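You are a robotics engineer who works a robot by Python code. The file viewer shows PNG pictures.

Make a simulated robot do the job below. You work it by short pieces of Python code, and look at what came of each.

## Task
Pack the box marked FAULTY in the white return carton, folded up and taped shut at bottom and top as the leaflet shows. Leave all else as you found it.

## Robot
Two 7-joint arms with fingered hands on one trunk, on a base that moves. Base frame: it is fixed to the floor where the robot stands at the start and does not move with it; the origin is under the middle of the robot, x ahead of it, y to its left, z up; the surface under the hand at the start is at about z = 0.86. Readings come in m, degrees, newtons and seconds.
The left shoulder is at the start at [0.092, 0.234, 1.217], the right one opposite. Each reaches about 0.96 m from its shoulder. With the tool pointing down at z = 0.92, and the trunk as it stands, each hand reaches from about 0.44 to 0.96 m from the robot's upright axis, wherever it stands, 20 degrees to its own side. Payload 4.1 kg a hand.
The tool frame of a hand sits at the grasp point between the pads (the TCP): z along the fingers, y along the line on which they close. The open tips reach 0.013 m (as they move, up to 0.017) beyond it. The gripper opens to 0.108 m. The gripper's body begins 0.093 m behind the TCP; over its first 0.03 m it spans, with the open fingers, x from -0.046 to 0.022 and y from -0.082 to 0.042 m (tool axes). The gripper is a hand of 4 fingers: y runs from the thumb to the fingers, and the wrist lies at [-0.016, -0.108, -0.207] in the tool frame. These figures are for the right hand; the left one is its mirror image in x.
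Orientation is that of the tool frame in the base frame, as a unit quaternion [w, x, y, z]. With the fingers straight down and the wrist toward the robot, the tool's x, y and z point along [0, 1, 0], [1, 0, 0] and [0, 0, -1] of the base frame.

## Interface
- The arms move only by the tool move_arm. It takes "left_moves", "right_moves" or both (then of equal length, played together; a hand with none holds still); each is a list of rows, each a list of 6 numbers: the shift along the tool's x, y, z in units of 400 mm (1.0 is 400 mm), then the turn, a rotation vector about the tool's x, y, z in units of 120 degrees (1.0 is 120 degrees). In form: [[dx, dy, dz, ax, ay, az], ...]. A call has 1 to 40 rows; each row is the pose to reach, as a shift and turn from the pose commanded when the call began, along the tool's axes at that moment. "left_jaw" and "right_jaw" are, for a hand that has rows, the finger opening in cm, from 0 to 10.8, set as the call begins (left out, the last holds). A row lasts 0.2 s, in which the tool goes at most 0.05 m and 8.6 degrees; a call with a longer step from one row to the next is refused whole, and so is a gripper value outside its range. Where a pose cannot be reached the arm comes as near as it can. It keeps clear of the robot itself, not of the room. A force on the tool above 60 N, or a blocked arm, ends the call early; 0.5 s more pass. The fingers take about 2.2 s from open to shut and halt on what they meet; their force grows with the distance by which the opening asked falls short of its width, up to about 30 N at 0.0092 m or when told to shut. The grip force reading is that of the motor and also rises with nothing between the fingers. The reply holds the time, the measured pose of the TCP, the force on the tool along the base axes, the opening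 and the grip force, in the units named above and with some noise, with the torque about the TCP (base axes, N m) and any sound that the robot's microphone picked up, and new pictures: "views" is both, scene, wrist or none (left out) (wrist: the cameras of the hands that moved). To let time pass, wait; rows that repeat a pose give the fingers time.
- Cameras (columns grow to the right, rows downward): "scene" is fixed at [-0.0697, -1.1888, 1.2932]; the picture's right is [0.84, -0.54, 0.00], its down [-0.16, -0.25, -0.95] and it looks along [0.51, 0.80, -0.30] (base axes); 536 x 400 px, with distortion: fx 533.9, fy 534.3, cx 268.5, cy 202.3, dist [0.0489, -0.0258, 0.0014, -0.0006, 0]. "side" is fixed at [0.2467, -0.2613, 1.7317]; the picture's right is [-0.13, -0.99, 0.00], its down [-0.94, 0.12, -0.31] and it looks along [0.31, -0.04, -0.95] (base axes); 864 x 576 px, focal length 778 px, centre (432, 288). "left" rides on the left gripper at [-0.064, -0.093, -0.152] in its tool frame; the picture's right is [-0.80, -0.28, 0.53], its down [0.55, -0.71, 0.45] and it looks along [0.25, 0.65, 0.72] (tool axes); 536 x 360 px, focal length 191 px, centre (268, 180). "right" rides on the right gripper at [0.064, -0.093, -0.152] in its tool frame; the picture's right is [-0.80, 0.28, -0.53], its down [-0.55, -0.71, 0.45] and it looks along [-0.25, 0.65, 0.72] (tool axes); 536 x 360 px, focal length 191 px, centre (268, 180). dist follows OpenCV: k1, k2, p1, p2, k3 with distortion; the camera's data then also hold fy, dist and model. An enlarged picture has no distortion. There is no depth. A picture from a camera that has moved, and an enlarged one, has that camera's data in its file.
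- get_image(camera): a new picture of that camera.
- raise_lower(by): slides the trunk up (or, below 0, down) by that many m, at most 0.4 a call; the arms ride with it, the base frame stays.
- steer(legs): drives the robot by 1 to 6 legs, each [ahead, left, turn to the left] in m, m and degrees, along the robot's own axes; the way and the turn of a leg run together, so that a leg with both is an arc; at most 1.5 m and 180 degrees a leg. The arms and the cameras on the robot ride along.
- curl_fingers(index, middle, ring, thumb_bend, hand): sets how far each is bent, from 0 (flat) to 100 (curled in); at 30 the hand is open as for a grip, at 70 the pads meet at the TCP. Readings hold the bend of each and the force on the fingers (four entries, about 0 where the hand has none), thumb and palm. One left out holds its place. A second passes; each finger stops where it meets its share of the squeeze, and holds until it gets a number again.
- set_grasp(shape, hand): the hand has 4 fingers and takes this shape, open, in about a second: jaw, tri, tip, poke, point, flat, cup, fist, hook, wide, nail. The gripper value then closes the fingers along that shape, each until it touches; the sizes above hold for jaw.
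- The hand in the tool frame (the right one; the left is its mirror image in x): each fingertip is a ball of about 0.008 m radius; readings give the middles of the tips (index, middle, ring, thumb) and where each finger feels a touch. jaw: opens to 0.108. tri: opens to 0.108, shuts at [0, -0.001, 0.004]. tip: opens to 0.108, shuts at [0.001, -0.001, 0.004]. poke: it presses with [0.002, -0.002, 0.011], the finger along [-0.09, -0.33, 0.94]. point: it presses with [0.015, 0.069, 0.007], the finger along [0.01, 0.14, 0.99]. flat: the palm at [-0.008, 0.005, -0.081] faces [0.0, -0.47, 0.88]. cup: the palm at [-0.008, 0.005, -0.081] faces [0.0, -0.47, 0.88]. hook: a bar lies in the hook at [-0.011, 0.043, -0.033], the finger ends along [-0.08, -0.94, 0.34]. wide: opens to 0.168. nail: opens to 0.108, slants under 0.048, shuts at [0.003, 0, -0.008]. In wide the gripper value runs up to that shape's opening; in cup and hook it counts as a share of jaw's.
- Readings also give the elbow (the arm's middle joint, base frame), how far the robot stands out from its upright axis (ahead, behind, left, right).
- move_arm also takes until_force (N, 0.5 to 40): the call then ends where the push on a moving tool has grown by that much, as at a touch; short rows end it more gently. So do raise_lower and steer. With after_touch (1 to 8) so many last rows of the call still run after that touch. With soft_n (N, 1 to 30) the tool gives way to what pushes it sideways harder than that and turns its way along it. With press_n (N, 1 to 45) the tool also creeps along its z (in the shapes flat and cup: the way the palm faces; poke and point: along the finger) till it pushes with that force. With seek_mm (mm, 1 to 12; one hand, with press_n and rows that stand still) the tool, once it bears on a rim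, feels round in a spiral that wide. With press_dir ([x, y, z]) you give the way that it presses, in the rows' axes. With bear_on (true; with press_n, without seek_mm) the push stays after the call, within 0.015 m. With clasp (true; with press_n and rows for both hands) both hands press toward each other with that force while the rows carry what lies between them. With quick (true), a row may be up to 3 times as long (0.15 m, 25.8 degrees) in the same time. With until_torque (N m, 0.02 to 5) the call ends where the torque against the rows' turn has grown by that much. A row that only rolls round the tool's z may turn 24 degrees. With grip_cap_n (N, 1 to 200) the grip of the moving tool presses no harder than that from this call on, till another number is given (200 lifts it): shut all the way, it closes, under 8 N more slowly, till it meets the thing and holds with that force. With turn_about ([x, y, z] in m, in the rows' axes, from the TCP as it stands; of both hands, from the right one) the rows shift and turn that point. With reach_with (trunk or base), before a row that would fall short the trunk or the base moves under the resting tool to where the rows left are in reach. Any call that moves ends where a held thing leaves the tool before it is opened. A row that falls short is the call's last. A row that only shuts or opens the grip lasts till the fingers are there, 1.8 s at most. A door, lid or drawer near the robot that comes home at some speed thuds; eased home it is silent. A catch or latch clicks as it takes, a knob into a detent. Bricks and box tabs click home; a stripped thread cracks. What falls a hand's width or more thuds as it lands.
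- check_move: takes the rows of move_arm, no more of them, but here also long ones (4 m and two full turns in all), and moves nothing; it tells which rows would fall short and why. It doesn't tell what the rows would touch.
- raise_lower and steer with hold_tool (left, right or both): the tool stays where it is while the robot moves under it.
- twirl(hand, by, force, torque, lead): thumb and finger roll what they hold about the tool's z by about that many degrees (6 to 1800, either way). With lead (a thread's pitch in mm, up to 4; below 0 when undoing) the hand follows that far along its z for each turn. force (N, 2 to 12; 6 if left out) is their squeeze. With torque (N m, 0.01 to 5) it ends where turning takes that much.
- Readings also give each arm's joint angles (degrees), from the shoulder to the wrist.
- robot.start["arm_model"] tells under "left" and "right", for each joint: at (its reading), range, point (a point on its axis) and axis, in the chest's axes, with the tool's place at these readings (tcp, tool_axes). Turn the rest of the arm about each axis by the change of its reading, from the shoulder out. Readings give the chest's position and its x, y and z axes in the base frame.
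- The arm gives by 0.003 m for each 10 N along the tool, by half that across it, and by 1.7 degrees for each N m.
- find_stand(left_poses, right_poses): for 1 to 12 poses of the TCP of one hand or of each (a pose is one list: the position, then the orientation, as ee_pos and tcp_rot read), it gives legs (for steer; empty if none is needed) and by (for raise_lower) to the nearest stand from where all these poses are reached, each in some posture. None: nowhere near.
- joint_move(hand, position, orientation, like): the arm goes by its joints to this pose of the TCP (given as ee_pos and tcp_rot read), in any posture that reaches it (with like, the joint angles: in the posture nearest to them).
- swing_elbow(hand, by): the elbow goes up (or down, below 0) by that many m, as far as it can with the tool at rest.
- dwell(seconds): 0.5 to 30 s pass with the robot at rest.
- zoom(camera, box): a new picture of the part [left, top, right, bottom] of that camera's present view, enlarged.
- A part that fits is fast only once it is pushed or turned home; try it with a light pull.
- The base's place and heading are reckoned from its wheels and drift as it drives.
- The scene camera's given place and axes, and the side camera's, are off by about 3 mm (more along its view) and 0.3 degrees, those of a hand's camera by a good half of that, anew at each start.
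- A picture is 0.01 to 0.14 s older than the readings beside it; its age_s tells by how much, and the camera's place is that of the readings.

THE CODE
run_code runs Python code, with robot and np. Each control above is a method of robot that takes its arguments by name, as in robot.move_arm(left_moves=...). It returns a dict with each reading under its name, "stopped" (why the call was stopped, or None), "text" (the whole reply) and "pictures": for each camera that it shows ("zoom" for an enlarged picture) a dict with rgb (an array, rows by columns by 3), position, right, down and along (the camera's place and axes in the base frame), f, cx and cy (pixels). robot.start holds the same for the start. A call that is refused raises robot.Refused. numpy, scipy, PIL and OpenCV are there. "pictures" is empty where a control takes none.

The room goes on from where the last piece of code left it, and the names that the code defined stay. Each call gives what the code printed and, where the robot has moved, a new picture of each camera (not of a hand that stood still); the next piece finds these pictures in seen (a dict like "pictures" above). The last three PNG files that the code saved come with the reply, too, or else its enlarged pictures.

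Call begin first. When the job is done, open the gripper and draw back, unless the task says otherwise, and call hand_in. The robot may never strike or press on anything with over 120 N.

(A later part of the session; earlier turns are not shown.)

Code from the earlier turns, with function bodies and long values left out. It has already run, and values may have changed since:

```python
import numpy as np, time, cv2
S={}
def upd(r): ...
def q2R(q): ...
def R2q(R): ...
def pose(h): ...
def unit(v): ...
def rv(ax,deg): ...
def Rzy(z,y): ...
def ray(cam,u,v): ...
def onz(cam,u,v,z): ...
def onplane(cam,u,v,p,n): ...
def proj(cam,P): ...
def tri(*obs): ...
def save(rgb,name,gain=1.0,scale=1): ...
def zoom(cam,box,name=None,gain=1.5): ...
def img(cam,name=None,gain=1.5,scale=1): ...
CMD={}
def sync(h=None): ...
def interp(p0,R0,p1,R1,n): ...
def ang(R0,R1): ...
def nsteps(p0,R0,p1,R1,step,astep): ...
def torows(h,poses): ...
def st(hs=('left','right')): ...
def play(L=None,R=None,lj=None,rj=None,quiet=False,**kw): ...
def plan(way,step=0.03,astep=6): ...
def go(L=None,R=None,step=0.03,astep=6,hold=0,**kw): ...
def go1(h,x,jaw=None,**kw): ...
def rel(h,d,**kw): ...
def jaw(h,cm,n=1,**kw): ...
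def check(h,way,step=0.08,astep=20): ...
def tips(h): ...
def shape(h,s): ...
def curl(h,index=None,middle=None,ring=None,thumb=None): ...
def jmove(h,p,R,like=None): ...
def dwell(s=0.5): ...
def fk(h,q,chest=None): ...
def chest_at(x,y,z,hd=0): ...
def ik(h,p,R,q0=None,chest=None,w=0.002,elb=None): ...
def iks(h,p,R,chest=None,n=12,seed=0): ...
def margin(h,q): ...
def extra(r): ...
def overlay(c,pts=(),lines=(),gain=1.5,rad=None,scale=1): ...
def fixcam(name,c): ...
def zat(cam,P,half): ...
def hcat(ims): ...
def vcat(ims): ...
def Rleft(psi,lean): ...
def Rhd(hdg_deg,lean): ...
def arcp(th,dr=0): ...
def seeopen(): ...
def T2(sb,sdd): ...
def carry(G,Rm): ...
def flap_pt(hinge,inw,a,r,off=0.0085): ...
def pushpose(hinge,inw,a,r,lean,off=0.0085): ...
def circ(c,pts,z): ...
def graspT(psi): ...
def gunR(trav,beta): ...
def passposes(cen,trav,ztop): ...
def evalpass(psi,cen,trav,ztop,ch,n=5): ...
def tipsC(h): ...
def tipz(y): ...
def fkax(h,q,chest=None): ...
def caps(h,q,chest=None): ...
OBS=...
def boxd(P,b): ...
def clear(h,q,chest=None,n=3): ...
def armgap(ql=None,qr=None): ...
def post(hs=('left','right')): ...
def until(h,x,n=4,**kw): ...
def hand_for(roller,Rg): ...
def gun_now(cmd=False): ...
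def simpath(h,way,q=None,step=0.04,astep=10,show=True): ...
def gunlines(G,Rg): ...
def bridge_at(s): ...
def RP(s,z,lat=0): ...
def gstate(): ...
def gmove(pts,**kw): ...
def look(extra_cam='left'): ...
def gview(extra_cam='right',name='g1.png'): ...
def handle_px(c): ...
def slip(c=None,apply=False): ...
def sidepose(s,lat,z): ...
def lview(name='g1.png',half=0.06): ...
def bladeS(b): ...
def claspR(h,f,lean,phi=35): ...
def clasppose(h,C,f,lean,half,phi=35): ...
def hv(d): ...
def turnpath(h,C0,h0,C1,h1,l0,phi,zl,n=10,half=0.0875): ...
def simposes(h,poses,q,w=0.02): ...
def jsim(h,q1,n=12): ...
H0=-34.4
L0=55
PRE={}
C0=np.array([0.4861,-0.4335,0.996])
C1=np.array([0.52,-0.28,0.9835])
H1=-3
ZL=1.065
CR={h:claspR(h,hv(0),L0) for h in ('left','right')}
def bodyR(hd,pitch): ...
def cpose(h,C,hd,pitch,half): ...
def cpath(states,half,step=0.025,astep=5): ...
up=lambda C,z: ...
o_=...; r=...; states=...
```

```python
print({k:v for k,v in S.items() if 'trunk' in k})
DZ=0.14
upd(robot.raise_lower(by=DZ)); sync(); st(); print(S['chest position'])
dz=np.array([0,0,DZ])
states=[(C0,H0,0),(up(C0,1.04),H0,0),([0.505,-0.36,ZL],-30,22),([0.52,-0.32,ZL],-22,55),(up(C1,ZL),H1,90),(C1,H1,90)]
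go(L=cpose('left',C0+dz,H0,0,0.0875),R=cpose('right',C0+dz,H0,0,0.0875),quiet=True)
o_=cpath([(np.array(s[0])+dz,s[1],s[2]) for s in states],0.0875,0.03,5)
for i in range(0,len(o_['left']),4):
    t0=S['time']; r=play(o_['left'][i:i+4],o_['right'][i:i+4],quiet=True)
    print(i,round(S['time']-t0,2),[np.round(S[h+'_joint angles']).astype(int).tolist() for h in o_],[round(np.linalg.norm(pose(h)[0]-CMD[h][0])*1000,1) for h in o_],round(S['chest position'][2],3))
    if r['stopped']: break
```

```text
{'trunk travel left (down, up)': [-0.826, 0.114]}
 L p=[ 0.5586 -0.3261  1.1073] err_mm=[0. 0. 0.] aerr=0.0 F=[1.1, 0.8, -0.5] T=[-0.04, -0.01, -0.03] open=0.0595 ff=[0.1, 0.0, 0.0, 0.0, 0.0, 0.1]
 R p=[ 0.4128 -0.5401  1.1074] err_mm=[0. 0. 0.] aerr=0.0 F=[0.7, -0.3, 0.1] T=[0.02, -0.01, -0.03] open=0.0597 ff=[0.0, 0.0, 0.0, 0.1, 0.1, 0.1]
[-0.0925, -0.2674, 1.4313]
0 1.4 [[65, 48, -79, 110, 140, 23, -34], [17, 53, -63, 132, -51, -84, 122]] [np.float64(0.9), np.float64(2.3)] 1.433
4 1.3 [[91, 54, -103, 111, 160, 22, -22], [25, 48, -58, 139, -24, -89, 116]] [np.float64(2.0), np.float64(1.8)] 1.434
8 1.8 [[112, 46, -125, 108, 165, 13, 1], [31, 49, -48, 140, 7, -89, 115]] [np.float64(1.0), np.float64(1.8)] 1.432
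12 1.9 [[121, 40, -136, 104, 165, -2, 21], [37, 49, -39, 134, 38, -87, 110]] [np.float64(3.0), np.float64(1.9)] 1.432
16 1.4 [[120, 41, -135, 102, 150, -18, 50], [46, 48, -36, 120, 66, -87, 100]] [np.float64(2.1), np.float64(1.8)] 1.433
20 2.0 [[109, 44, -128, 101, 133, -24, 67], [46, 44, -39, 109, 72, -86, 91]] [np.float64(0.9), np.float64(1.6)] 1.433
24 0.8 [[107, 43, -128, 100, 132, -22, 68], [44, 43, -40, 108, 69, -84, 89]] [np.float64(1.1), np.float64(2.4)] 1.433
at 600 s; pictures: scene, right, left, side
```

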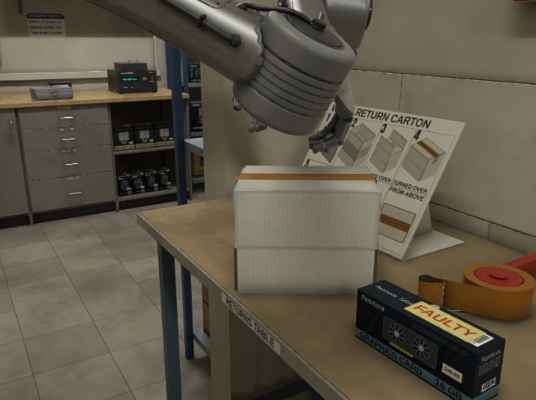

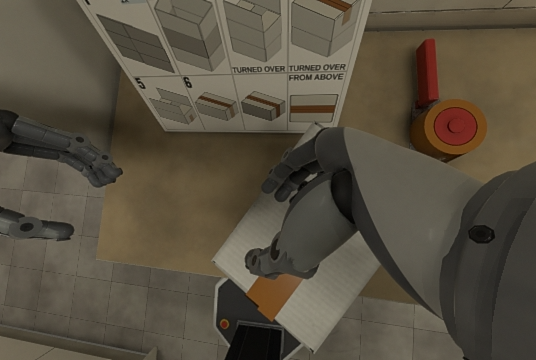

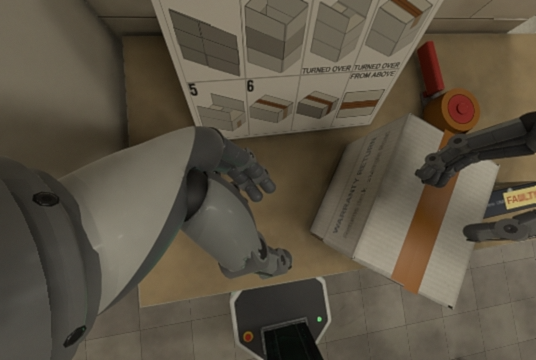

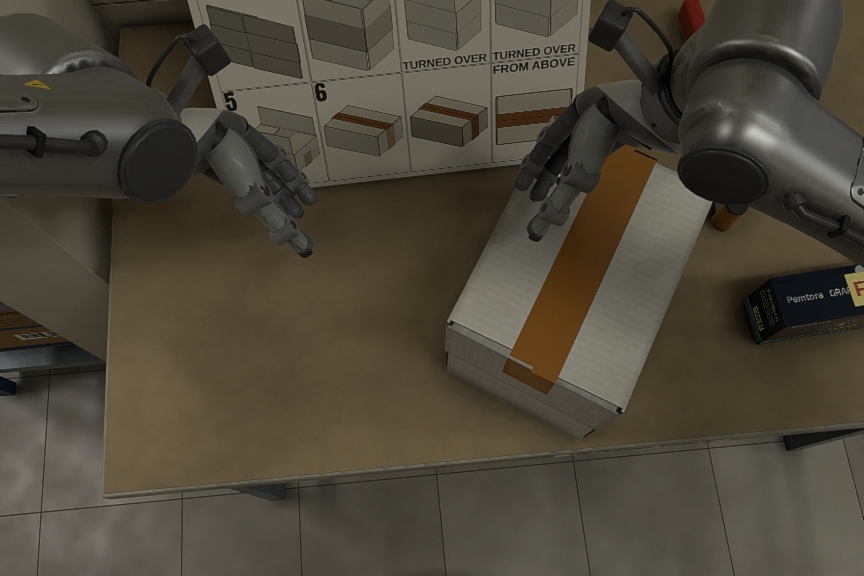

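```python
post()
back={h:o_[h][::-1]+[cpose(h,C0+dz,H0,0,0.0875)] for h in o_}
play(back['left'],back['right'],quiet=True); post()
go(L=cpose('left',C0+dz-[0,0,0.026],H0,0,0.1175),R=cpose('right',C0+dz-[0,0,0.026],H0,0,0.1175),quiet=True); post()
r=upd(robot.swing_elbow(hand='left',by=-0.08)); extra(r); post(['left'])
```

```text
left [107, 43, -128, 100, 132, -22, 68] elb [0.3389, 0.0763, 1.5818] [(0.12, 'wrist', 'pillar'), (0.155, 'fore', 'pillar')]
    right [44, 43, -40, 108, 69, -84, 89] elb [0.2518, -0.7162, 1.2579] [(0.248, 'elbow', 'box'), (0.283, 'wrist', 'leaflet')]
    left [84, 32, -121, 102, 117, 62, 0] elb [0.3672, 0.0516, 1.4222] [(0.166, 'elbow', 'pillar'), (0.182, 'upper', 'pillar')]
    right [12, 54, -65, 119, -66, -82, 135] elb [0.0543, -0.794, 1.197] [(0.196, 'j6', 'table'), (0.201, 'j6', 'box')]
    left [82, 32, -123, 97, 112, 62, 5] elb [0.3641, 0.0589, 1.404] [(0.168, 'elbow', 'pillar'), (0.18, 'fore', 'pillar')]
    right [9, 57, -66, 118, -69, -81, 141] elb [0.0371, -0.8124, 1.2062] [(0.189, 'j6', 'table'), (0.194, 'j6', 'box')]
    left [65, 40, -98, 98, 102, 41, -3] elb [0.319, 0.1281, 1.3258] [(0.191, 'fore', 'pillar'), (0.195, 'elbow', 'pillar')]
at 609 s; pictures: scene, right, left, side
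```

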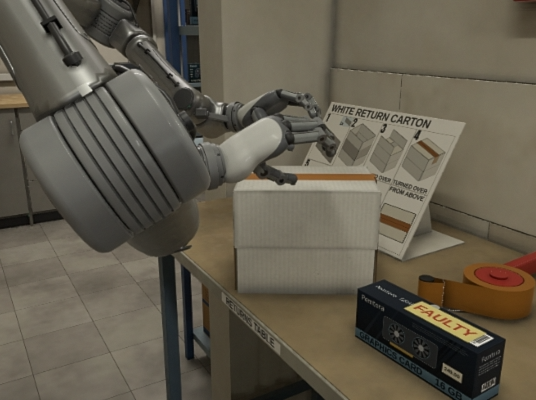

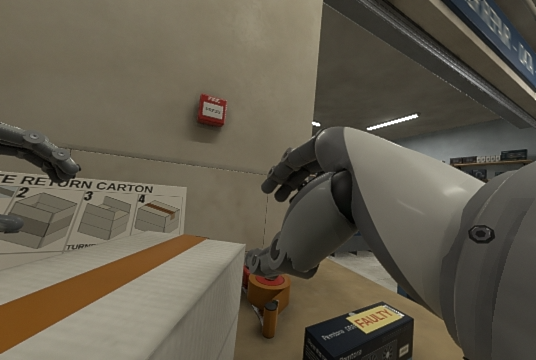

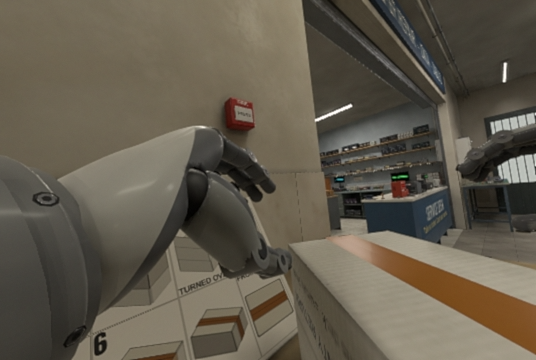

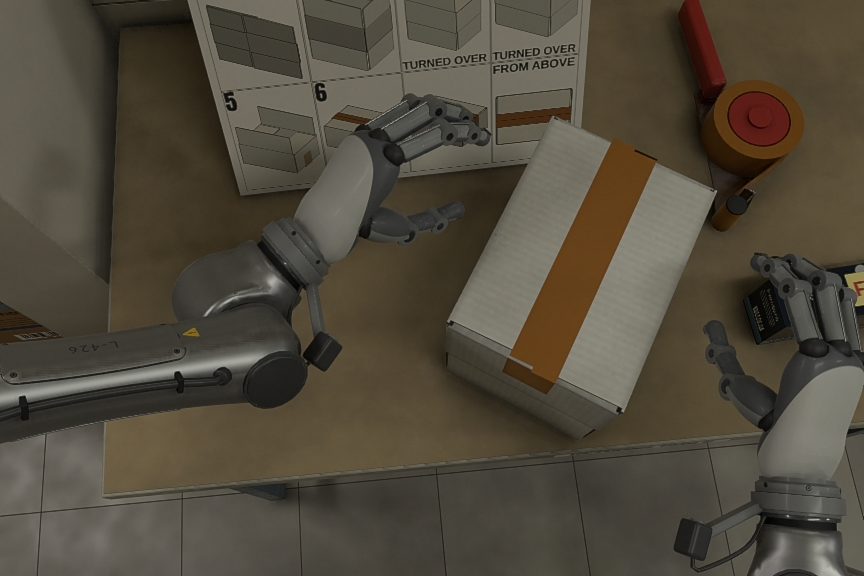

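```python
r=upd(robot.swing_elbow(hand='left',by=-0.17)); extra(r); post(['left'])
DZ=0.114; dz=np.array([0,0,DZ])
states=[(C0,H0,0),(up(C0,1.04),H0,0),([0.505,-0.36,ZL],-30,22),([0.52,-0.32,ZL],-22,55),(up(C1,ZL),H1,90)]
go(L=cpose('left',C0+dz,H0,0,0.10),R=cpose('right',C0+dz,H0,0,0.10),quiet=True); post()
o_=cpath([(np.array(s[0])+dz,s[1],s[2]) for s in states],0.0875,0.03,5)
for i in range(0,len(o_['left']),4):
    t0=S['time']; r=play(o_['left'][i:i+4],o_['right'][i:i+4],quiet=True)
    print(i,round(S['time']-t0,2),[np.round(S[h+'_joint angles']).astype(int).tolist() for h in o_],[round(np.linalg.norm(pose(h)[0]-CMD[h][0])*1000,1) for h in o_],round(S['chest position'][2],3))
    if r['stopped']: break
```

```text
left [33, 30, -55, 94, 48, 8, 23] elb [0.2021, 0.1181, 1.1563] [(0.201, 'wrist', 'pillar'), (0.205, 'wrist', 'table')]
    left [30, 27, -53, 95, 47, 5, 21] elb [0.1923, 0.1077, 1.1439] [(0.204, 'wrist', 'table'), (0.215, 'fore', 'table')]
    right [10, 54, -66, 116, -69, -81, 139] elb [0.0472, -0.7991, 1.1929] [(0.181, 'j6', 'table'), (0.19, 'j6', 'box')]
0 1.8 [[27, 25, -40, 107, 41, -20, 28], [16, 53, -64, 128, -54, -82, 126]] [np.float64(2.5), np.float64(1.6)] 1.433
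4 1.3 [[32, 31, -36, 112, 42, -42, 43], [23, 48, -59, 136, -27, -86, 118]] [np.float64(1.9), np.float64(1.4)] 1.434
8 2.0 [[39, 34, -36, 112, 49, -60, 54], [28, 49, -51, 137, 3, -85, 116]] [np.float64(1.9), np.float64(2.5)] 1.434
12 2.0 [[45, 36, -36, 110, 57, -76, 66], [36, 51, -43, 132, 35, -82, 112]] [np.float64(2.6), np.float64(2.2)] 1.434
16 1.5 [[48, 37, -35, 107, 67, -89, 79], [45, 50, -40, 119, 64, -82, 99]] [np.float64(1.6), np.float64(1.8)] 1.434
20 0.8 [[49, 37, -34, 104, 72, -94, 84], [50, 47, -40, 110, 76, -85, 92]] [np.float64(0.9), np.float64(2.0)] 1.434
at 620 s; pictures: scene, right, left, side
```

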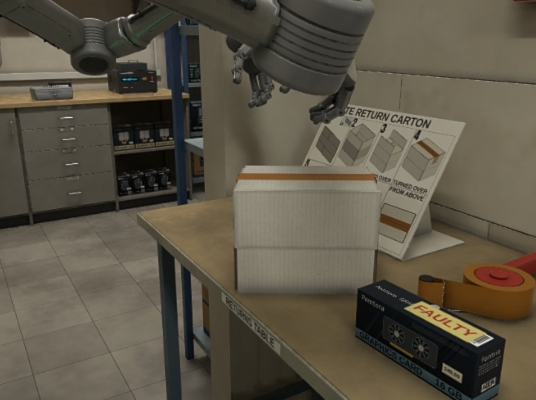

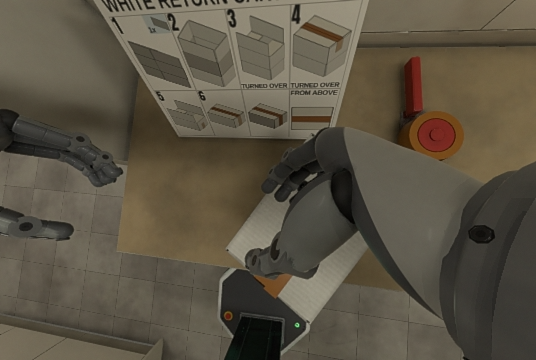

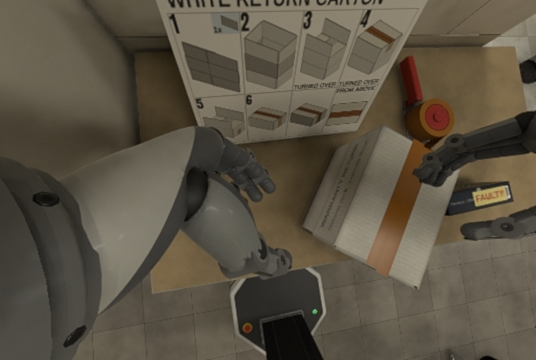

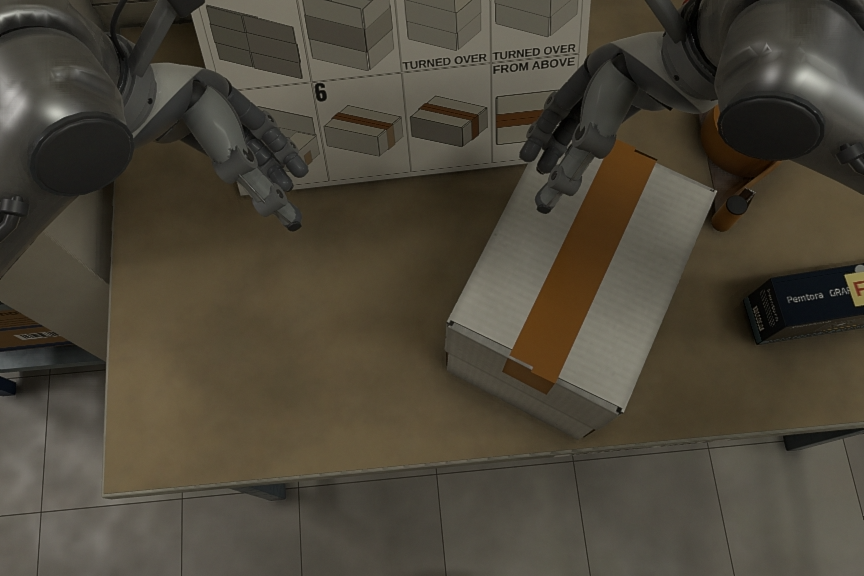

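```python
back={h:o_[h][::-1]+[cpose(h,C0+dz,H0,0,0.11)] for h in o_}
play(back['left'],back['right'],quiet=True); post()
go(L=cpose('left',C0+dz,H0,0,0.1175),R=cpose('right',C0+dz,H0,0,0.1175),quiet=True)
ch=(np.array(S['chest position'])-dz,np.array(S['chest axes']).T)
print([clear(h,S[h+'_joint angles'],ch,n=2) for h in ('left','right')])
assert min(clear(h,S[h+'_joint angles'],ch,n=1)[0][0] for h in ('left','right'))>0.025
r=upd(robot.raise_lower(by=-DZ)); extra(r); sync(); post()
go(L=cpose('left',C0,H0,0,0.094),R=cpose('right',C0,H0,0,0.094),step=0.01,hold=2); post()
for h in ('left','right'):
    T=tips(h); print(h,((T-C0)@hv(H0+90)).round(4),((T-C0)@hv(H0)).round(4),T[:,2])
```

```text
left [32, 28, -54, 95, 48, 6, 21] elb [0.1973, 0.1113, 1.1511] [(0.202, 'wrist', 'table'), (0.208, 'wrist', 'pillar')]
    right [10, 56, -67, 116, -69, -82, 140] elb [0.0421, -0.8048, 1.2001] [(0.184, 'j6', 'table'), (0.192, 'j6', 'box')]
[[(0.088, 'wrist', 'table'), (0.099, 'fore', 'table')], [(0.117, 'j6', 'table'), (0.123, 'fore', 'table')]]
    left [32, 30, -55, 94, 48, 8, 22] elb [0.2018, 0.1192, 1.0451] [(0.09, 'wrist', 'table'), (0.102, 'fore', 'table')]
    right [10, 57, -67, 117, -69, -82, 142] elb [0.038, -0.8064, 1.095] [(0.117, 'j6', 'table'), (0.124, 'fore', 'table')]
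 L p=[ 0.5453 -0.346   0.9942] err_mm=[ 1.2 -0.6 -2.6] aerr=0.1 F=[-0.2, 0.4, 0.1] T=[-0.04, -0.03, -0.02] open=0.0595 ff=[0.1, 0.0, 0.0, 0.1, 0.0, 0.0]
 R p=[ 0.426  -0.5195  0.9965] err_mm=[ 0.9  1.  -0.6] aerr=0.4 F=[-0.1, -0.3, -0.1] T=[0.0, -0.01, 0.0] open=0.0597 ff=[0.0, 0.0, 0.0, 0.1, 0.0, 0.0]
    left [30, 26, -53, 95, 47, 4, 20] elb [0.1931, 0.1007, 1.0244] [(0.089, 'wrist', 'table'), (0.1, 'fore', 'table')]
    right [12, 54, -67, 116, -68, -81, 139] elb [0.0523, -0.7931, 1.0794] [(0.103, 'j6', 'table'), (0.11, 'fore', 'table')]
left [0.1022 0.1165 0.1334 0.1021] [ 0.0234  0.0301  0.034  -0.0207] [1.0248 1.0164 1.0104 0.9619]
right [-0.1006 -0.1162 -0.1322 -0.1008] [ 0.0218  0.0293  0.034  -0.0215] [1.0264 1.0199 1.0143 0.9644]
at 630 s; pictures: scene, right, left, side
```

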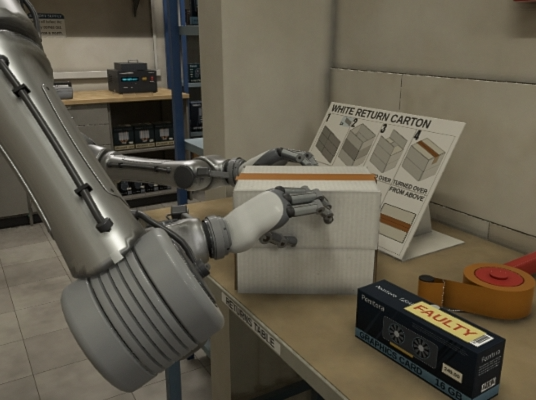

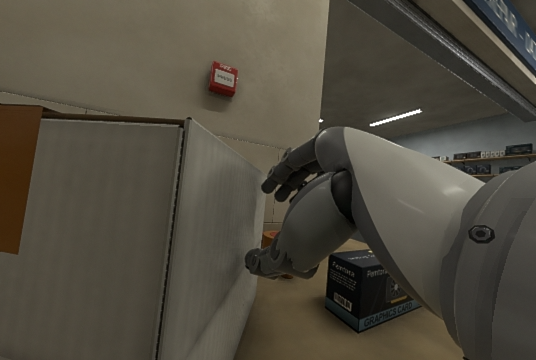

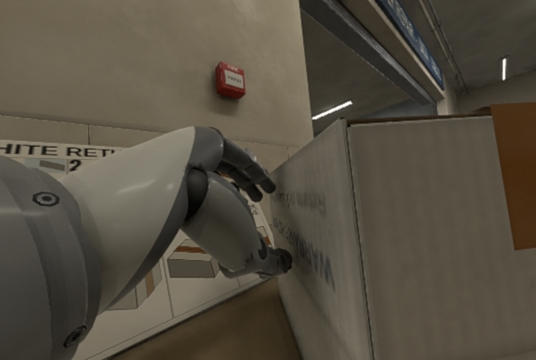

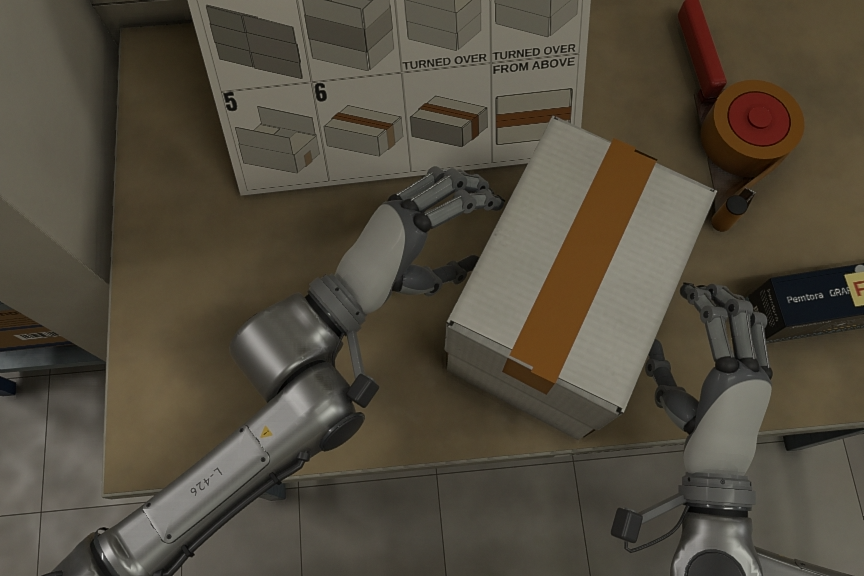

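```python
CMD['left']=(CMD['left'][0]+[0.001,-0.0005,-0.002],CMD['left'][1])
go(L=cpose('left',C0,H0,0,0.089),R=cpose('right',C0,H0,0,0.089),step=0.003,hold=2)
KEEP={h:CMD[h] for h in CMD}
r=go(L=(None,None),R=(None,None),hold=7,press_n=7,clasp=True); print(r['text'])
for h in ('left','right'):
    T=tips(h); print(h,((T-C0)@hv(H0+90)).round(4),((T-C0)@hv(H0)).round(4),T[:,2])
```

```text
L p=[ 0.5419 -0.3489  0.9966] err_mm=[ 0.6  0.6 -0.2] aerr=0.1 F=[1.2, 1.7, -1.1] T=[0.05, -0.06, -0.02] open=0.0595 ff=[0.2, 0.0, 0.1, 0.0, 1.5, 0.0]
 R p=[ 0.4286 -0.5161  0.9963] err_mm=[ 0.7  0.2 -0.8] aerr=0.4 F=[0.7, -0.5, -0.6] T=[-0.03, 0.07, 0.03] open=0.0597 ff=[0.0, 0.0, 0.0, 0.0, 1.1, 0.0]
 L p=[ 0.5409 -0.3472  0.9972] err_mm=[0. 0. 0.] aerr=0.0 F=[4.9, 6.6, 0.4] T=[0.12, -0.02, -0.04] open=0.06 ff=[2.0, 0.0, 0.0, 0.0, 5.3, 0.0]
 R p=[ 0.4284 -0.5166  0.9973] err_mm=[0. 0. 0.] aerr=0.0 F=[-3.6, -5.9, 0.3] T=[-0.1, 0.11, 0.09] open=0.0601 ff=[1.4, 0.0, 0.0, 0.0, 5.3, 0.0]
time: 632.5
left_ee_pos: [0.5409, -0.3472, 0.9972]
left_tcp_rot: [0.515, 0.787, 0.334, -0.069]
left_force: [4.9, 6.6, 0.4]
left_mean force: [3.61, 5.36, -0.34]
left_ft_torque: [0.12, -0.02, -0.04]
left_opening: 0.06
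left_grip_force: 0.2
left_shape: jaw
left_bend: [47.0, 48.0, 48.0, 48.0]
left_finger forces: [2.0, 0.0, 0.0, 0.0, 5.3, 0.0]
left_fingertips: [[-0.0088, 0.0379, 0.0047], [0.0102, 0.0378, 0.0044], [0.0281, 0.038, 0.0001], [0.0043, -0.0378, 0.0031]]
left_touch: [[-0.0133, 0.0402, 0.0132], -, -, [0.0, -0.043, 0.0123]]
left_joint angles: [29.3, 25.4, -51.7, 95.9, 45.9, 2.8, 19.5]
left_elbow: [0.1877, 0.0979, 1.0213]
right_ee_pos: [0.4284, -0.5166, 0.9973]
right_tcp_rot: [0.234, 0.717, 0.463, 0.466]
right_force: [-3.6, -5.9, 0.3]
right_mean force: [-3.44, -5.02, 0.17]
right_ft_torque: [-0.1, 0.11, 0.09]
right_opening: 0.0601
right_grip_force: 0.0
right_shape: jaw
right_bend: [48.0, 48.0, 48.0, 48.0]
right_finger forces: [1.4, 0.0, 0.0, 0.0, 5.3, 0.0]
right_fingertips: [[0.008, 0.038, 0.0043], [-0.0101, 0.0385, 0.0034], [-0.0273, 0.0393, -0.0002], [-0.0034, -0.038, 0.003]]
right_touch: [[0.0134, 0.0405, 0.0123], -, -, [0.0, -0.0418, 0.0131]]
right_joint angles: [12.0, 53.3, -66.7, 115.4, -68.0, -80.6, 138.0]
right_elbow: [0.0552, -0.7935, 1.0774]
left joints allow a turn about the tool's z of: [230.0, -30.0]
right joints allow a turn about the tool's z of: [140.0, -320.0]
trunk travel left (down, up): [-0.826, 0.114]
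robot x, y, heading: [-0.1003, -0.2677, -0.2]
stands out: [0.7, 0.289, 0.442, 0.603]
chest position: [-0.0942, -0.2673, 1.3202]
chest axes: [[1.0, -0.001, -0.0029], [0.001, 1.0, 0.0007], [0.0029, -0.0007, 1.0]]
left [0.0974 0.1129 0.1299 0.0988] [ 0.0203  0.0272  0.0311 -0.0237] [1.028  1.0194 1.0135 0.965 ]
right [-0.0972 -0.1123 -0.1283 -0.0973] [ 0.0231  0.0297  0.0344 -0.0212] [1.0281 1.0207 1.0152 0.9653]
at 633 s; pictures: scene, right, left, side
```

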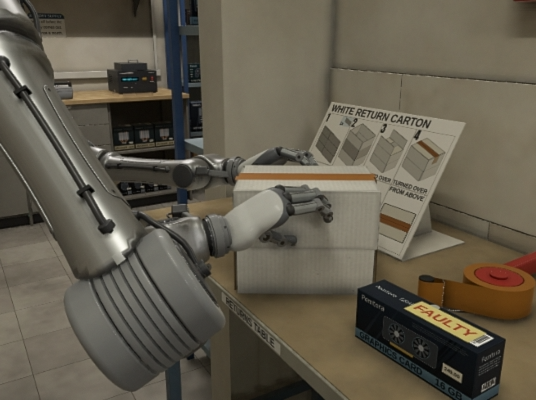

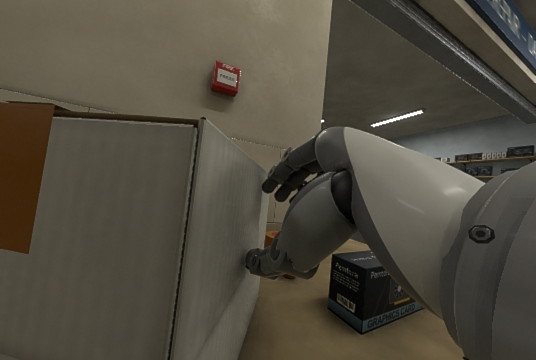

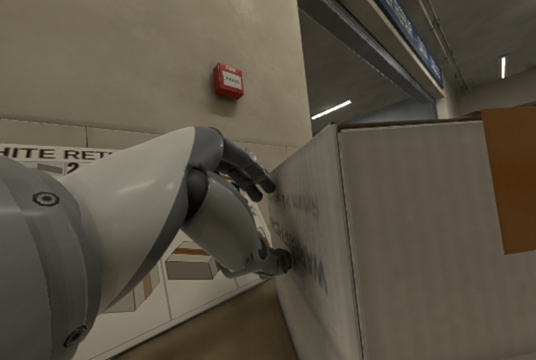

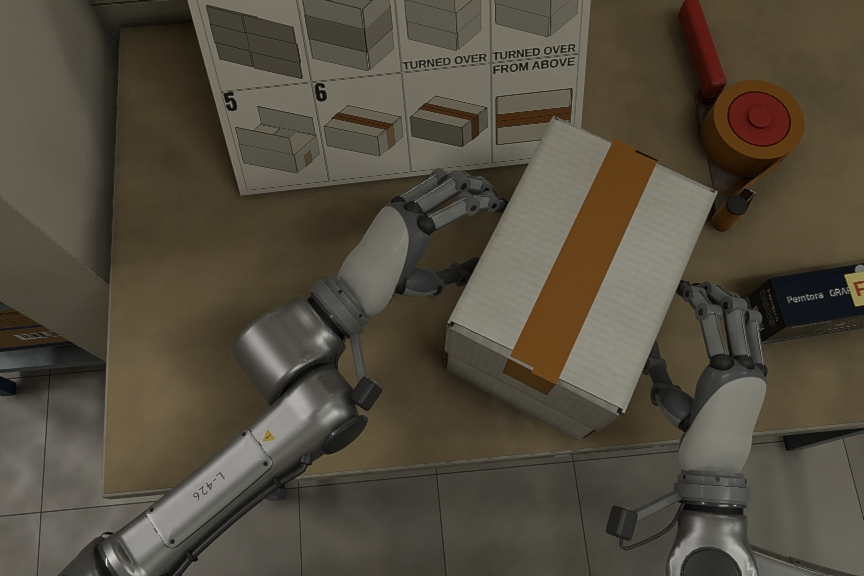

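```python
HW=0.089
def cgo(states,F=12,step=0.012,astep=3,hold=1,**kw):
    for h in ('left','right'): CMD[h]=cpose(h,*states[0],HW)
    o_=cpath(states,HW,step,astep); n=len(o_['left']); assert n+hold<=40,n
    for h in o_: o_[h]+=[o_[h][-1]]*hold
    r=play(o_['left'],o_['right'],press_n=F,clasp=True,quiet=True,**kw)
    for h in o_: CMD[h]=o_[h][-1]
    st(); return r
cgo([(C0,H0,0),(C0,H0,0)],hold=4)
r=cgo([(C0,H0,0),(C0+[0,0,0.02],H0,0)],step=0.005,hold=2)
```

```text
L p=[ 0.5411 -0.3471  0.9975] err_mm=[-0.2  2.4  0.7] aerr=0.5 F=[7.1, 8.9, -0.2] T=[0.07, -0.22, -0.02] open=0.0595 ff=[4.3, 0.0, 0.0, 0.0, 7.9, 0.0]
 R p=[ 0.4283 -0.5162  0.9977] err_mm=[0.4 0.1 0.6] aerr=0.5 F=[-8.1, -9.0, 2.0] T=[-0.17, 0.08, 0.03] open=0.0614 ff=[4.0, 0.0, 0.0, 0.0, 8.7, 0.1]
 L p=[ 0.5417 -0.3484  1.0168] err_mm=[ 0.4  1.1 -0. ] aerr=0.4 F=[6.8, 10.1, -1.5] T=[0.12, -0.19, -0.04] open=0.0595 ff=[4.0, 0.0, 0.0, 0.0, 8.0, 0.0]
 R p=[ 0.4288 -0.5153  1.0152] err_mm=[ 0.9  1.  -1.9] aerr=0.4 F=[-5.5, -10.3, 0.1] T=[-0.05, 0.13, -0.01] open=0.0605 ff=[4.8, 0.1, 0.0, 0.0, 7.2, 0.0]
at 636 s; pictures: scene, right, left, side
```

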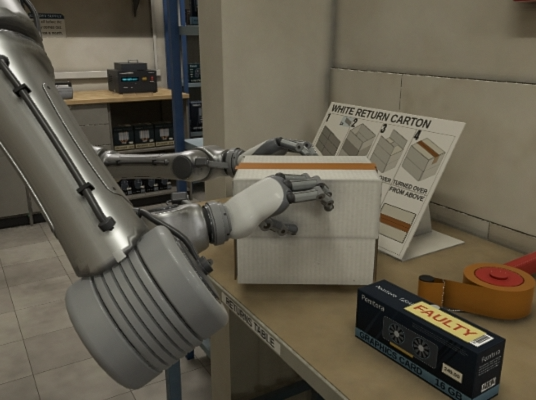

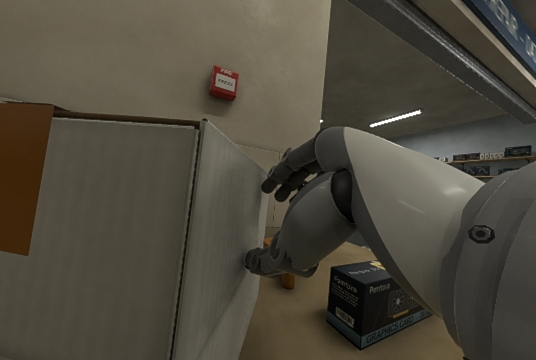

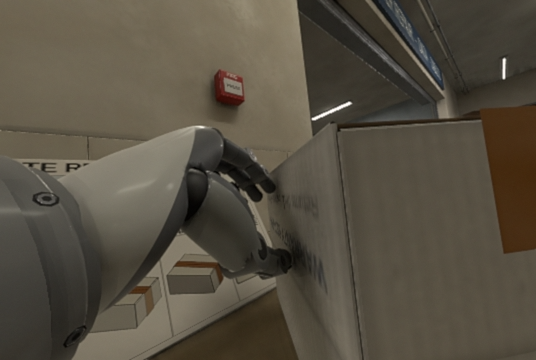

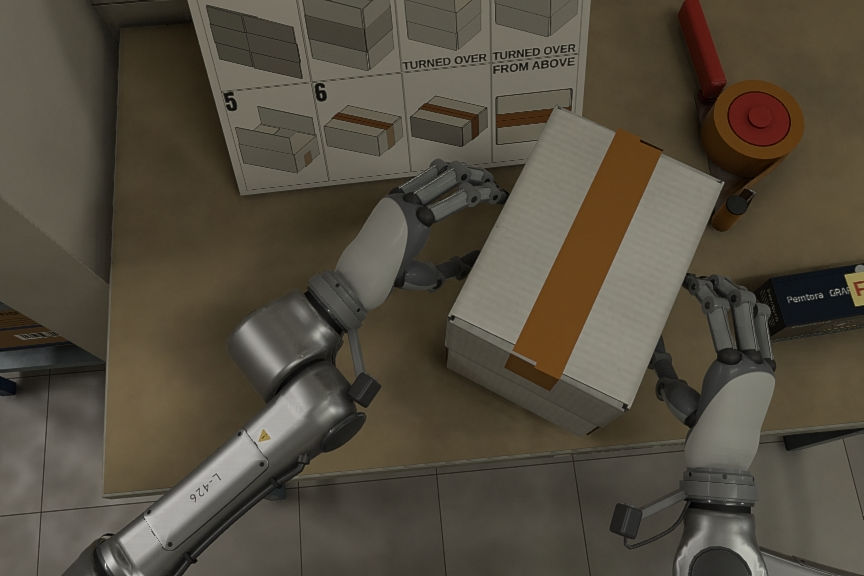

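```python
sA=([0.505,-0.36,ZL],-30,22); sB=([0.52,-0.32,ZL],-22,55); sC=(up(C1,ZL-0.02),H1,90)
r=cgo([(C0+[0,0,0.02],H0,0),(up(C0,1.045),H0,0),sA,sB],step=0.008,astep=2.5)
post()
ok=(not r['stopped']) and min(S['left_finger forces'][4],S['right_finger forces'][4])>2
if ok: r=cgo([sB,sC],step=0.008,astep=2.5,hold=2); post()
```

```text
L p=[ 0.5569 -0.2242  1.067 ] err_mm=[-0.4  2.5 -0.1] aerr=0.7 F=[5.9, 9.9, -0.4] T=[0.03, -0.11, -0.08] open=0.06 ff=[5.4, 0.0, 0.1, 0.0, 6.6, 0.0]
 R p=[ 0.482  -0.4127  1.0648] err_mm=[-0.3  1.2 -1.8] aerr=0.6 F=[-5.5, -11.2, -0.7] T=[-0.04, 0.08, 0.27] open=0.0607 ff=[3.2, 0.0, 0.0, 0.1, 8.8, 0.1]
    left [42, 35, -35, 110, 54, -70, 58] elb [0.2571, 0.1405, 1.1072] [(0.149, 'wrist', 'pillar'), (0.177, 'elbow', 'table')]
    right [31, 47, -44, 135, 19, -86, 111] elb [0.1757, -0.7563, 1.1035] [(0.184, 'elbow', 'box'), (0.185, 'fore', 'box')]
 L p=[ 0.5258 -0.1786  1.0472] err_mm=[-0.3  1.1  0.3] aerr=0.6 F=[1.4, 11.1, -2.1] T=[0.08, -0.02, -0.05] open=0.06 ff=[5.7, 0.0, 0.0, 0.0, 6.2, 0.0]
 R p=[ 0.5174 -0.381   1.0464] err_mm=[1.6 0.1 0.2] aerr=1.1 F=[-3.1, -11.7, 0.9] T=[0.16, 0.04, 0.4] open=0.0608 ff=[1.2, 0.0, 0.0, 0.1, 10.6, 0.1]
    left [47, 36, -34, 103, 70, -94, 83] elb [0.276, 0.1384, 1.14] [(0.119, 'wrist', 'pillar'), (0.165, 'fore', 'pillar')]
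    right [47, 43, -38, 108, 72, -88, 88] elb [0.2604, -0.7151, 1.1584] [(0.156, 'elbow', 'box'), (0.19, 'upper', 'box')]
at 646 s; pictures: scene, right, left, side
```

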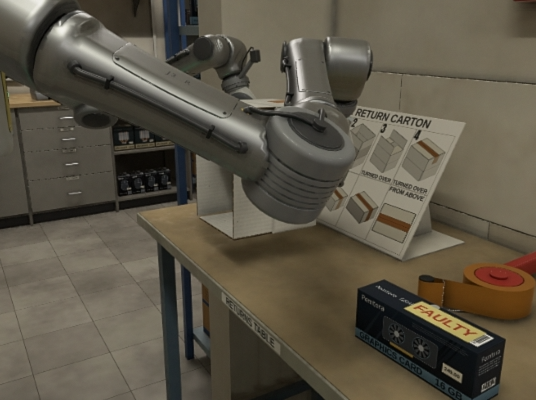

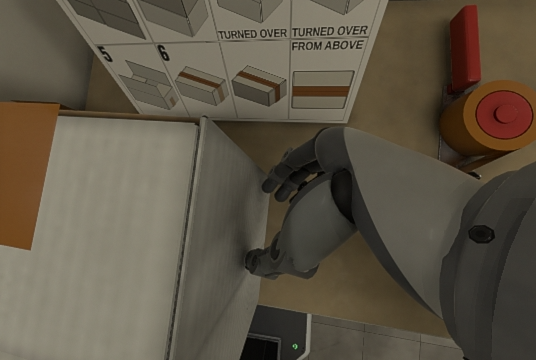

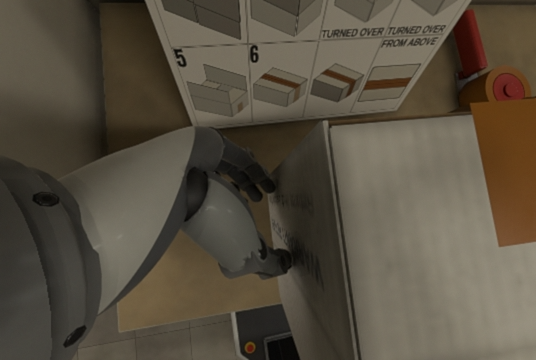

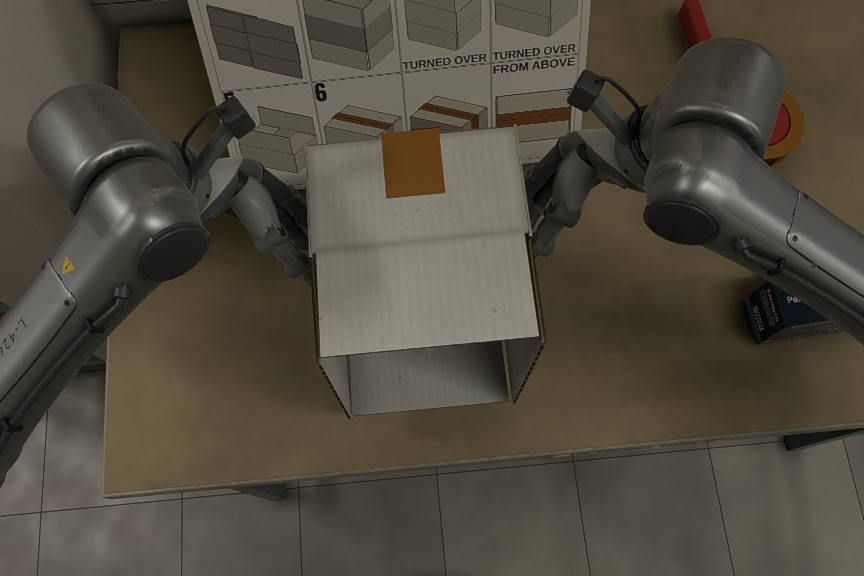

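```python
cur=(up(C1,0.990),H1,90); r=cgo([sC,cur],step=0.005,hold=3)
fz=lambda: S['left_mean force'][2]+S['right_mean force'][2]
f0=fz(); print('f0',f0)
for i in range(8):
    nx=(cur[0]-[0,0,0.0015],H1,90); r=cgo([cur,nx],hold=3); cur=nx; print(round(cur[0][2],4),round(fz(),2))
    if fz()>f0+1.5: break
```

```text
L p=[ 0.5265 -0.1785  0.9928] err_mm=[0.4 1.2 0.9] aerr=0.8 F=[2.6, 11.5, 0.5] T=[0.15, -0.09, 0.07] open=0.0609 ff=[7.8, 0.0, 0.1, 0.1, 4.4, 0.0]
 R p=[ 0.5183 -0.3786  0.9903] err_mm=[ 2.5  2.5 -0.9] aerr=1.0 F=[-2.7, -11.5, 0.9] T=[0.18, -0.03, 0.39] open=0.0601 ff=[1.2, 0.0, 0.0, 0.1, 10.6, 0.1]
f0 0.5599999999999999
 L p=[ 0.5264 -0.1789  0.9924] err_mm=[0.3 0.8 2. ] aerr=0.6 F=[1.8, 12.3, 2.8] T=[0.05, -0.06, -0.02] open=0.0604 ff=[6.6, 0.1, 0.0, 0.0, 5.6, 0.0]
 R p=[ 0.5174 -0.3796  0.9915] err_mm=[1.6 1.5 1.8] aerr=0.9 F=[-3.0, -13.4, 1.3] T=[0.2, -0.03, 0.47] open=0.0604 ff=[1.4, 0.1, 0.0, 0.0, 12.0, 0.0]
0.9885 3.21
at 651 s; pictures: scene, right, left, side
```

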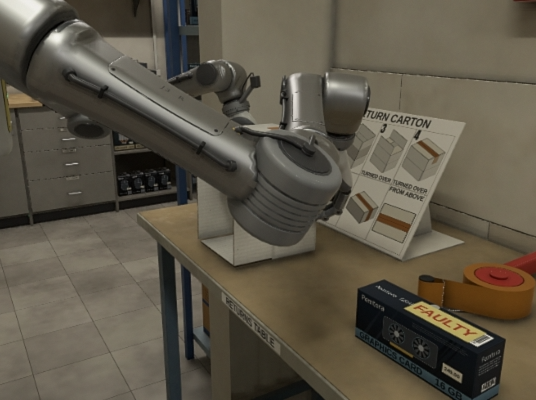

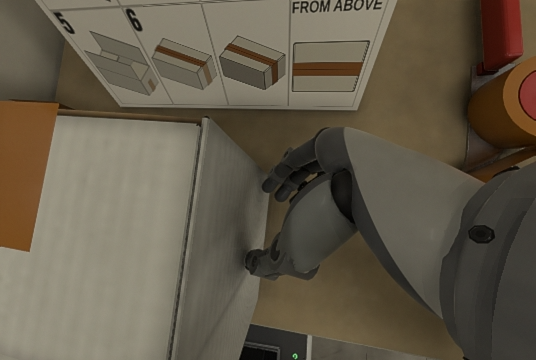

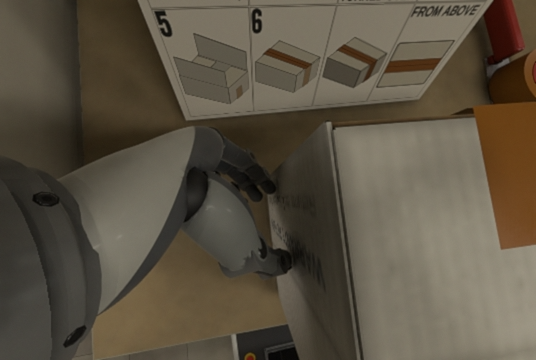

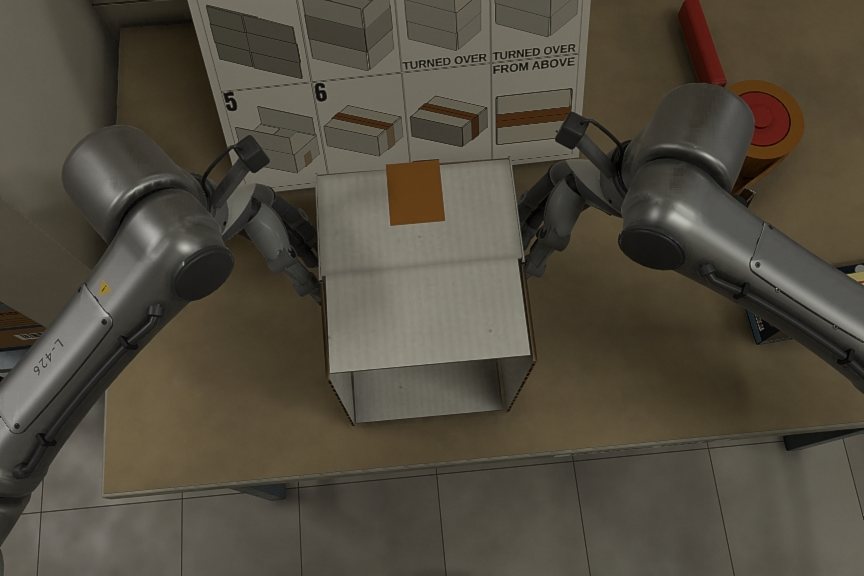

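```python
Cn=cur[0]
go(L=cpose('left',Cn,H1,90,HW+0.008),R=cpose('right',Cn,H1,90,HW+0.008),step=0.001,hold=2)
go(L=cpose('left',Cn,H1,90,HW+0.03),R=cpose('right',Cn,H1,90,HW+0.03),step=0.01,hold=2)
o_=cpath([(Cn,H1,90),(Cn+[0,0,0.01],H1,0)],HW+0.03,0.03,6)
for h in o_:
    Q,cl,em=simposes(h,o_[h],np.array(S[h+'_joint angles'])); print(h,cl,em); print(np.round(Q[::3]).astype(int))
```

```text
L p=[ 0.5242 -0.176   0.9915] err_mm=[-2.3 -4.3  1.1] aerr=0.3 F=[0.4, 0.1, -0.4] T=[0.04, -0.01, 0.0] open=0.0599 ff=[0.0, 0.0, 0.0, 0.0, 0.0, 0.1]
 R p=[ 0.5179 -0.384   0.9906] err_mm=[2.5 5.1 0.9] aerr=0.3 F=[0.4, -0.5, -0.2] T=[-0.03, 0.01, -0.01] open=0.0594 ff=[0.0, 0.0, 0.1, 0.1, 0.0, 0.0]
 L p=[ 0.5261 -0.1526  0.9906] err_mm=[-1.6 -2.9  0.2] aerr=0.3 F=[-1.3, -1.0, 1.0] T=[-0.01, -0.02, -0.01] open=0.0599 ff=[0.0, 0.0, 0.0, 0.0, 0.0, 0.0]
 R p=[ 0.5167 -0.4072  0.9901] err_mm=[2.5 3.9 0.4] aerr=0.3 F=[-0.1, 0.0, -0.7] T=[-0.03, 0.0, 0.03] open=0.0593 ff=[0.1, 0.0, 0.0, 0.0, 0.0, 0.0]
left (0.046, 'j6', 'table') 1.408111956007893e-06
[[ 50  48 -53 104  72 -70  82]
 [ 44  53 -57 114  50 -57  89]
 [ 30  48 -48 118  24 -52  87]
 [ 18  42 -43 116   0 -39  86]
 [  7  29 -33 109 -20 -19  80]]
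right (0.043, 'j6', 'table') 1.826651693795269e-06
[[ 47  53 -53 109  69 -67  89]
 [ 38  55 -52 118  45 -60  94]
 [ 24  48 -44 122  19 -56  90]
 [ 14  42 -41 119  -7 -43  91]
 [  3  28 -30 111 -28 -22  85]]
at 655 s; pictures: scene, right, left, side
```

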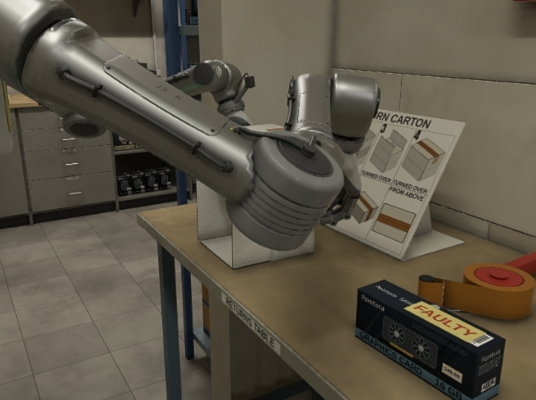

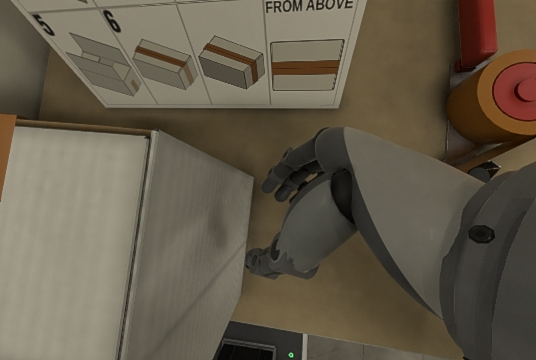

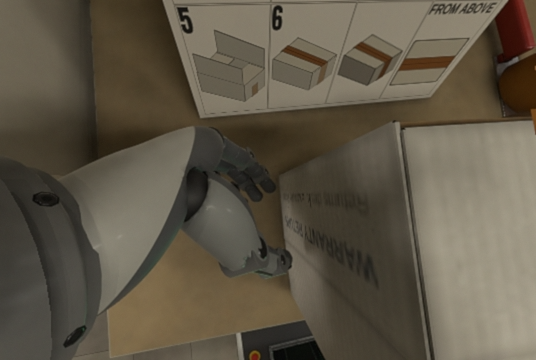

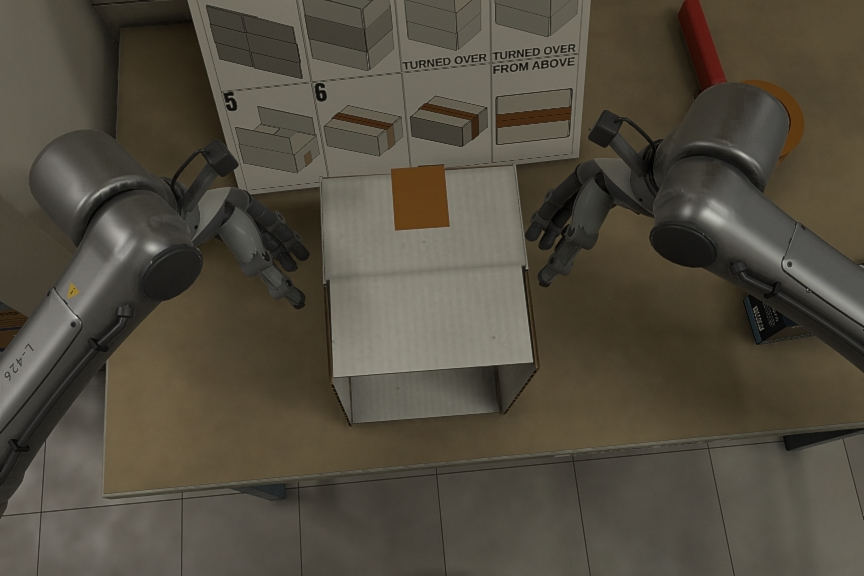

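```python
cs=fixcam('side',seen['side']); cc=fixcam('scene',seen['scene'])
for nm,uv,z in (('farL',(321,178),1.106),('farR',(516,165),1.106),('crL',(326,281),1.106),('crR',(527,268),1.106),('edL',(333,377),1.106),('edR',(533,363),1.106),('bL',(350,423),0.863),('bR',(502,413),0.863)):
    print(nm,onz(cs,*uv,z))
print('scene bR',onz(cc,233,269,0.861),onz(cc,314,254,0.861),onz(cc,199,239,0.863))
sync()
o_=cpath([(Cn,H1,90),(Cn+[0,0,0.02],H1,0)],HW+0.035,0.03,6)
play(o_['left'],o_['right']); post()
```

```text
farL [ 0.5701 -0.1995  1.106 ]
farR [ 0.5601 -0.3737  1.106 ]
crL [ 0.473  -0.1954  1.106 ]
crR [ 0.4622 -0.3669  1.106 ]
edL [ 0.3896 -0.1938  1.106 ]
edR [ 0.3798 -0.3578  1.106 ]
bL [ 0.3896 -0.1833  0.863 ]
bR [ 0.3786 -0.3529  0.863 ]
scene bR [ 0.3817 -0.3499  0.861 ] [ 0.5588 -0.3754  0.861 ] [ 0.3932 -0.1744  0.863 ]
 L p=[ 0.5242 -0.1465  1.0097] err_mm=[-1.  -1.9  0.4] aerr=0.2 F=[0.6, 0.0, -0.7] T=[0.02, -0.02, -0.01] open=0.0599 ff=[0.0, 0.1, 0.0, 0.0, 0.0, 0.0]
 R p=[ 0.5109 -0.4159  1.0094] err_mm=[-0.8  0.1 -0.2] aerr=0.1 F=[-0.6, -0.9, -0.6] T=[0.01, 0.01, -0.01] open=0.0596 ff=[0.0, 0.1, 0.1, 0.1, 0.1, 0.0]
    left [1, 18, -24, 108, -11, -6, 55] elb [0.008, 0.0763, 0.9512] [(0.078, 'j6', 'table'), (0.083, 'fore', 'table')]
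    right [-3, 15, -20, 107, -32, -5, 73] elb [-0.0203, -0.5983, 0.9469] [(0.059, 'j6', 'table'), (0.068, 'fore', 'table')]
at 659 s; pictures: scene, right, left, side
```

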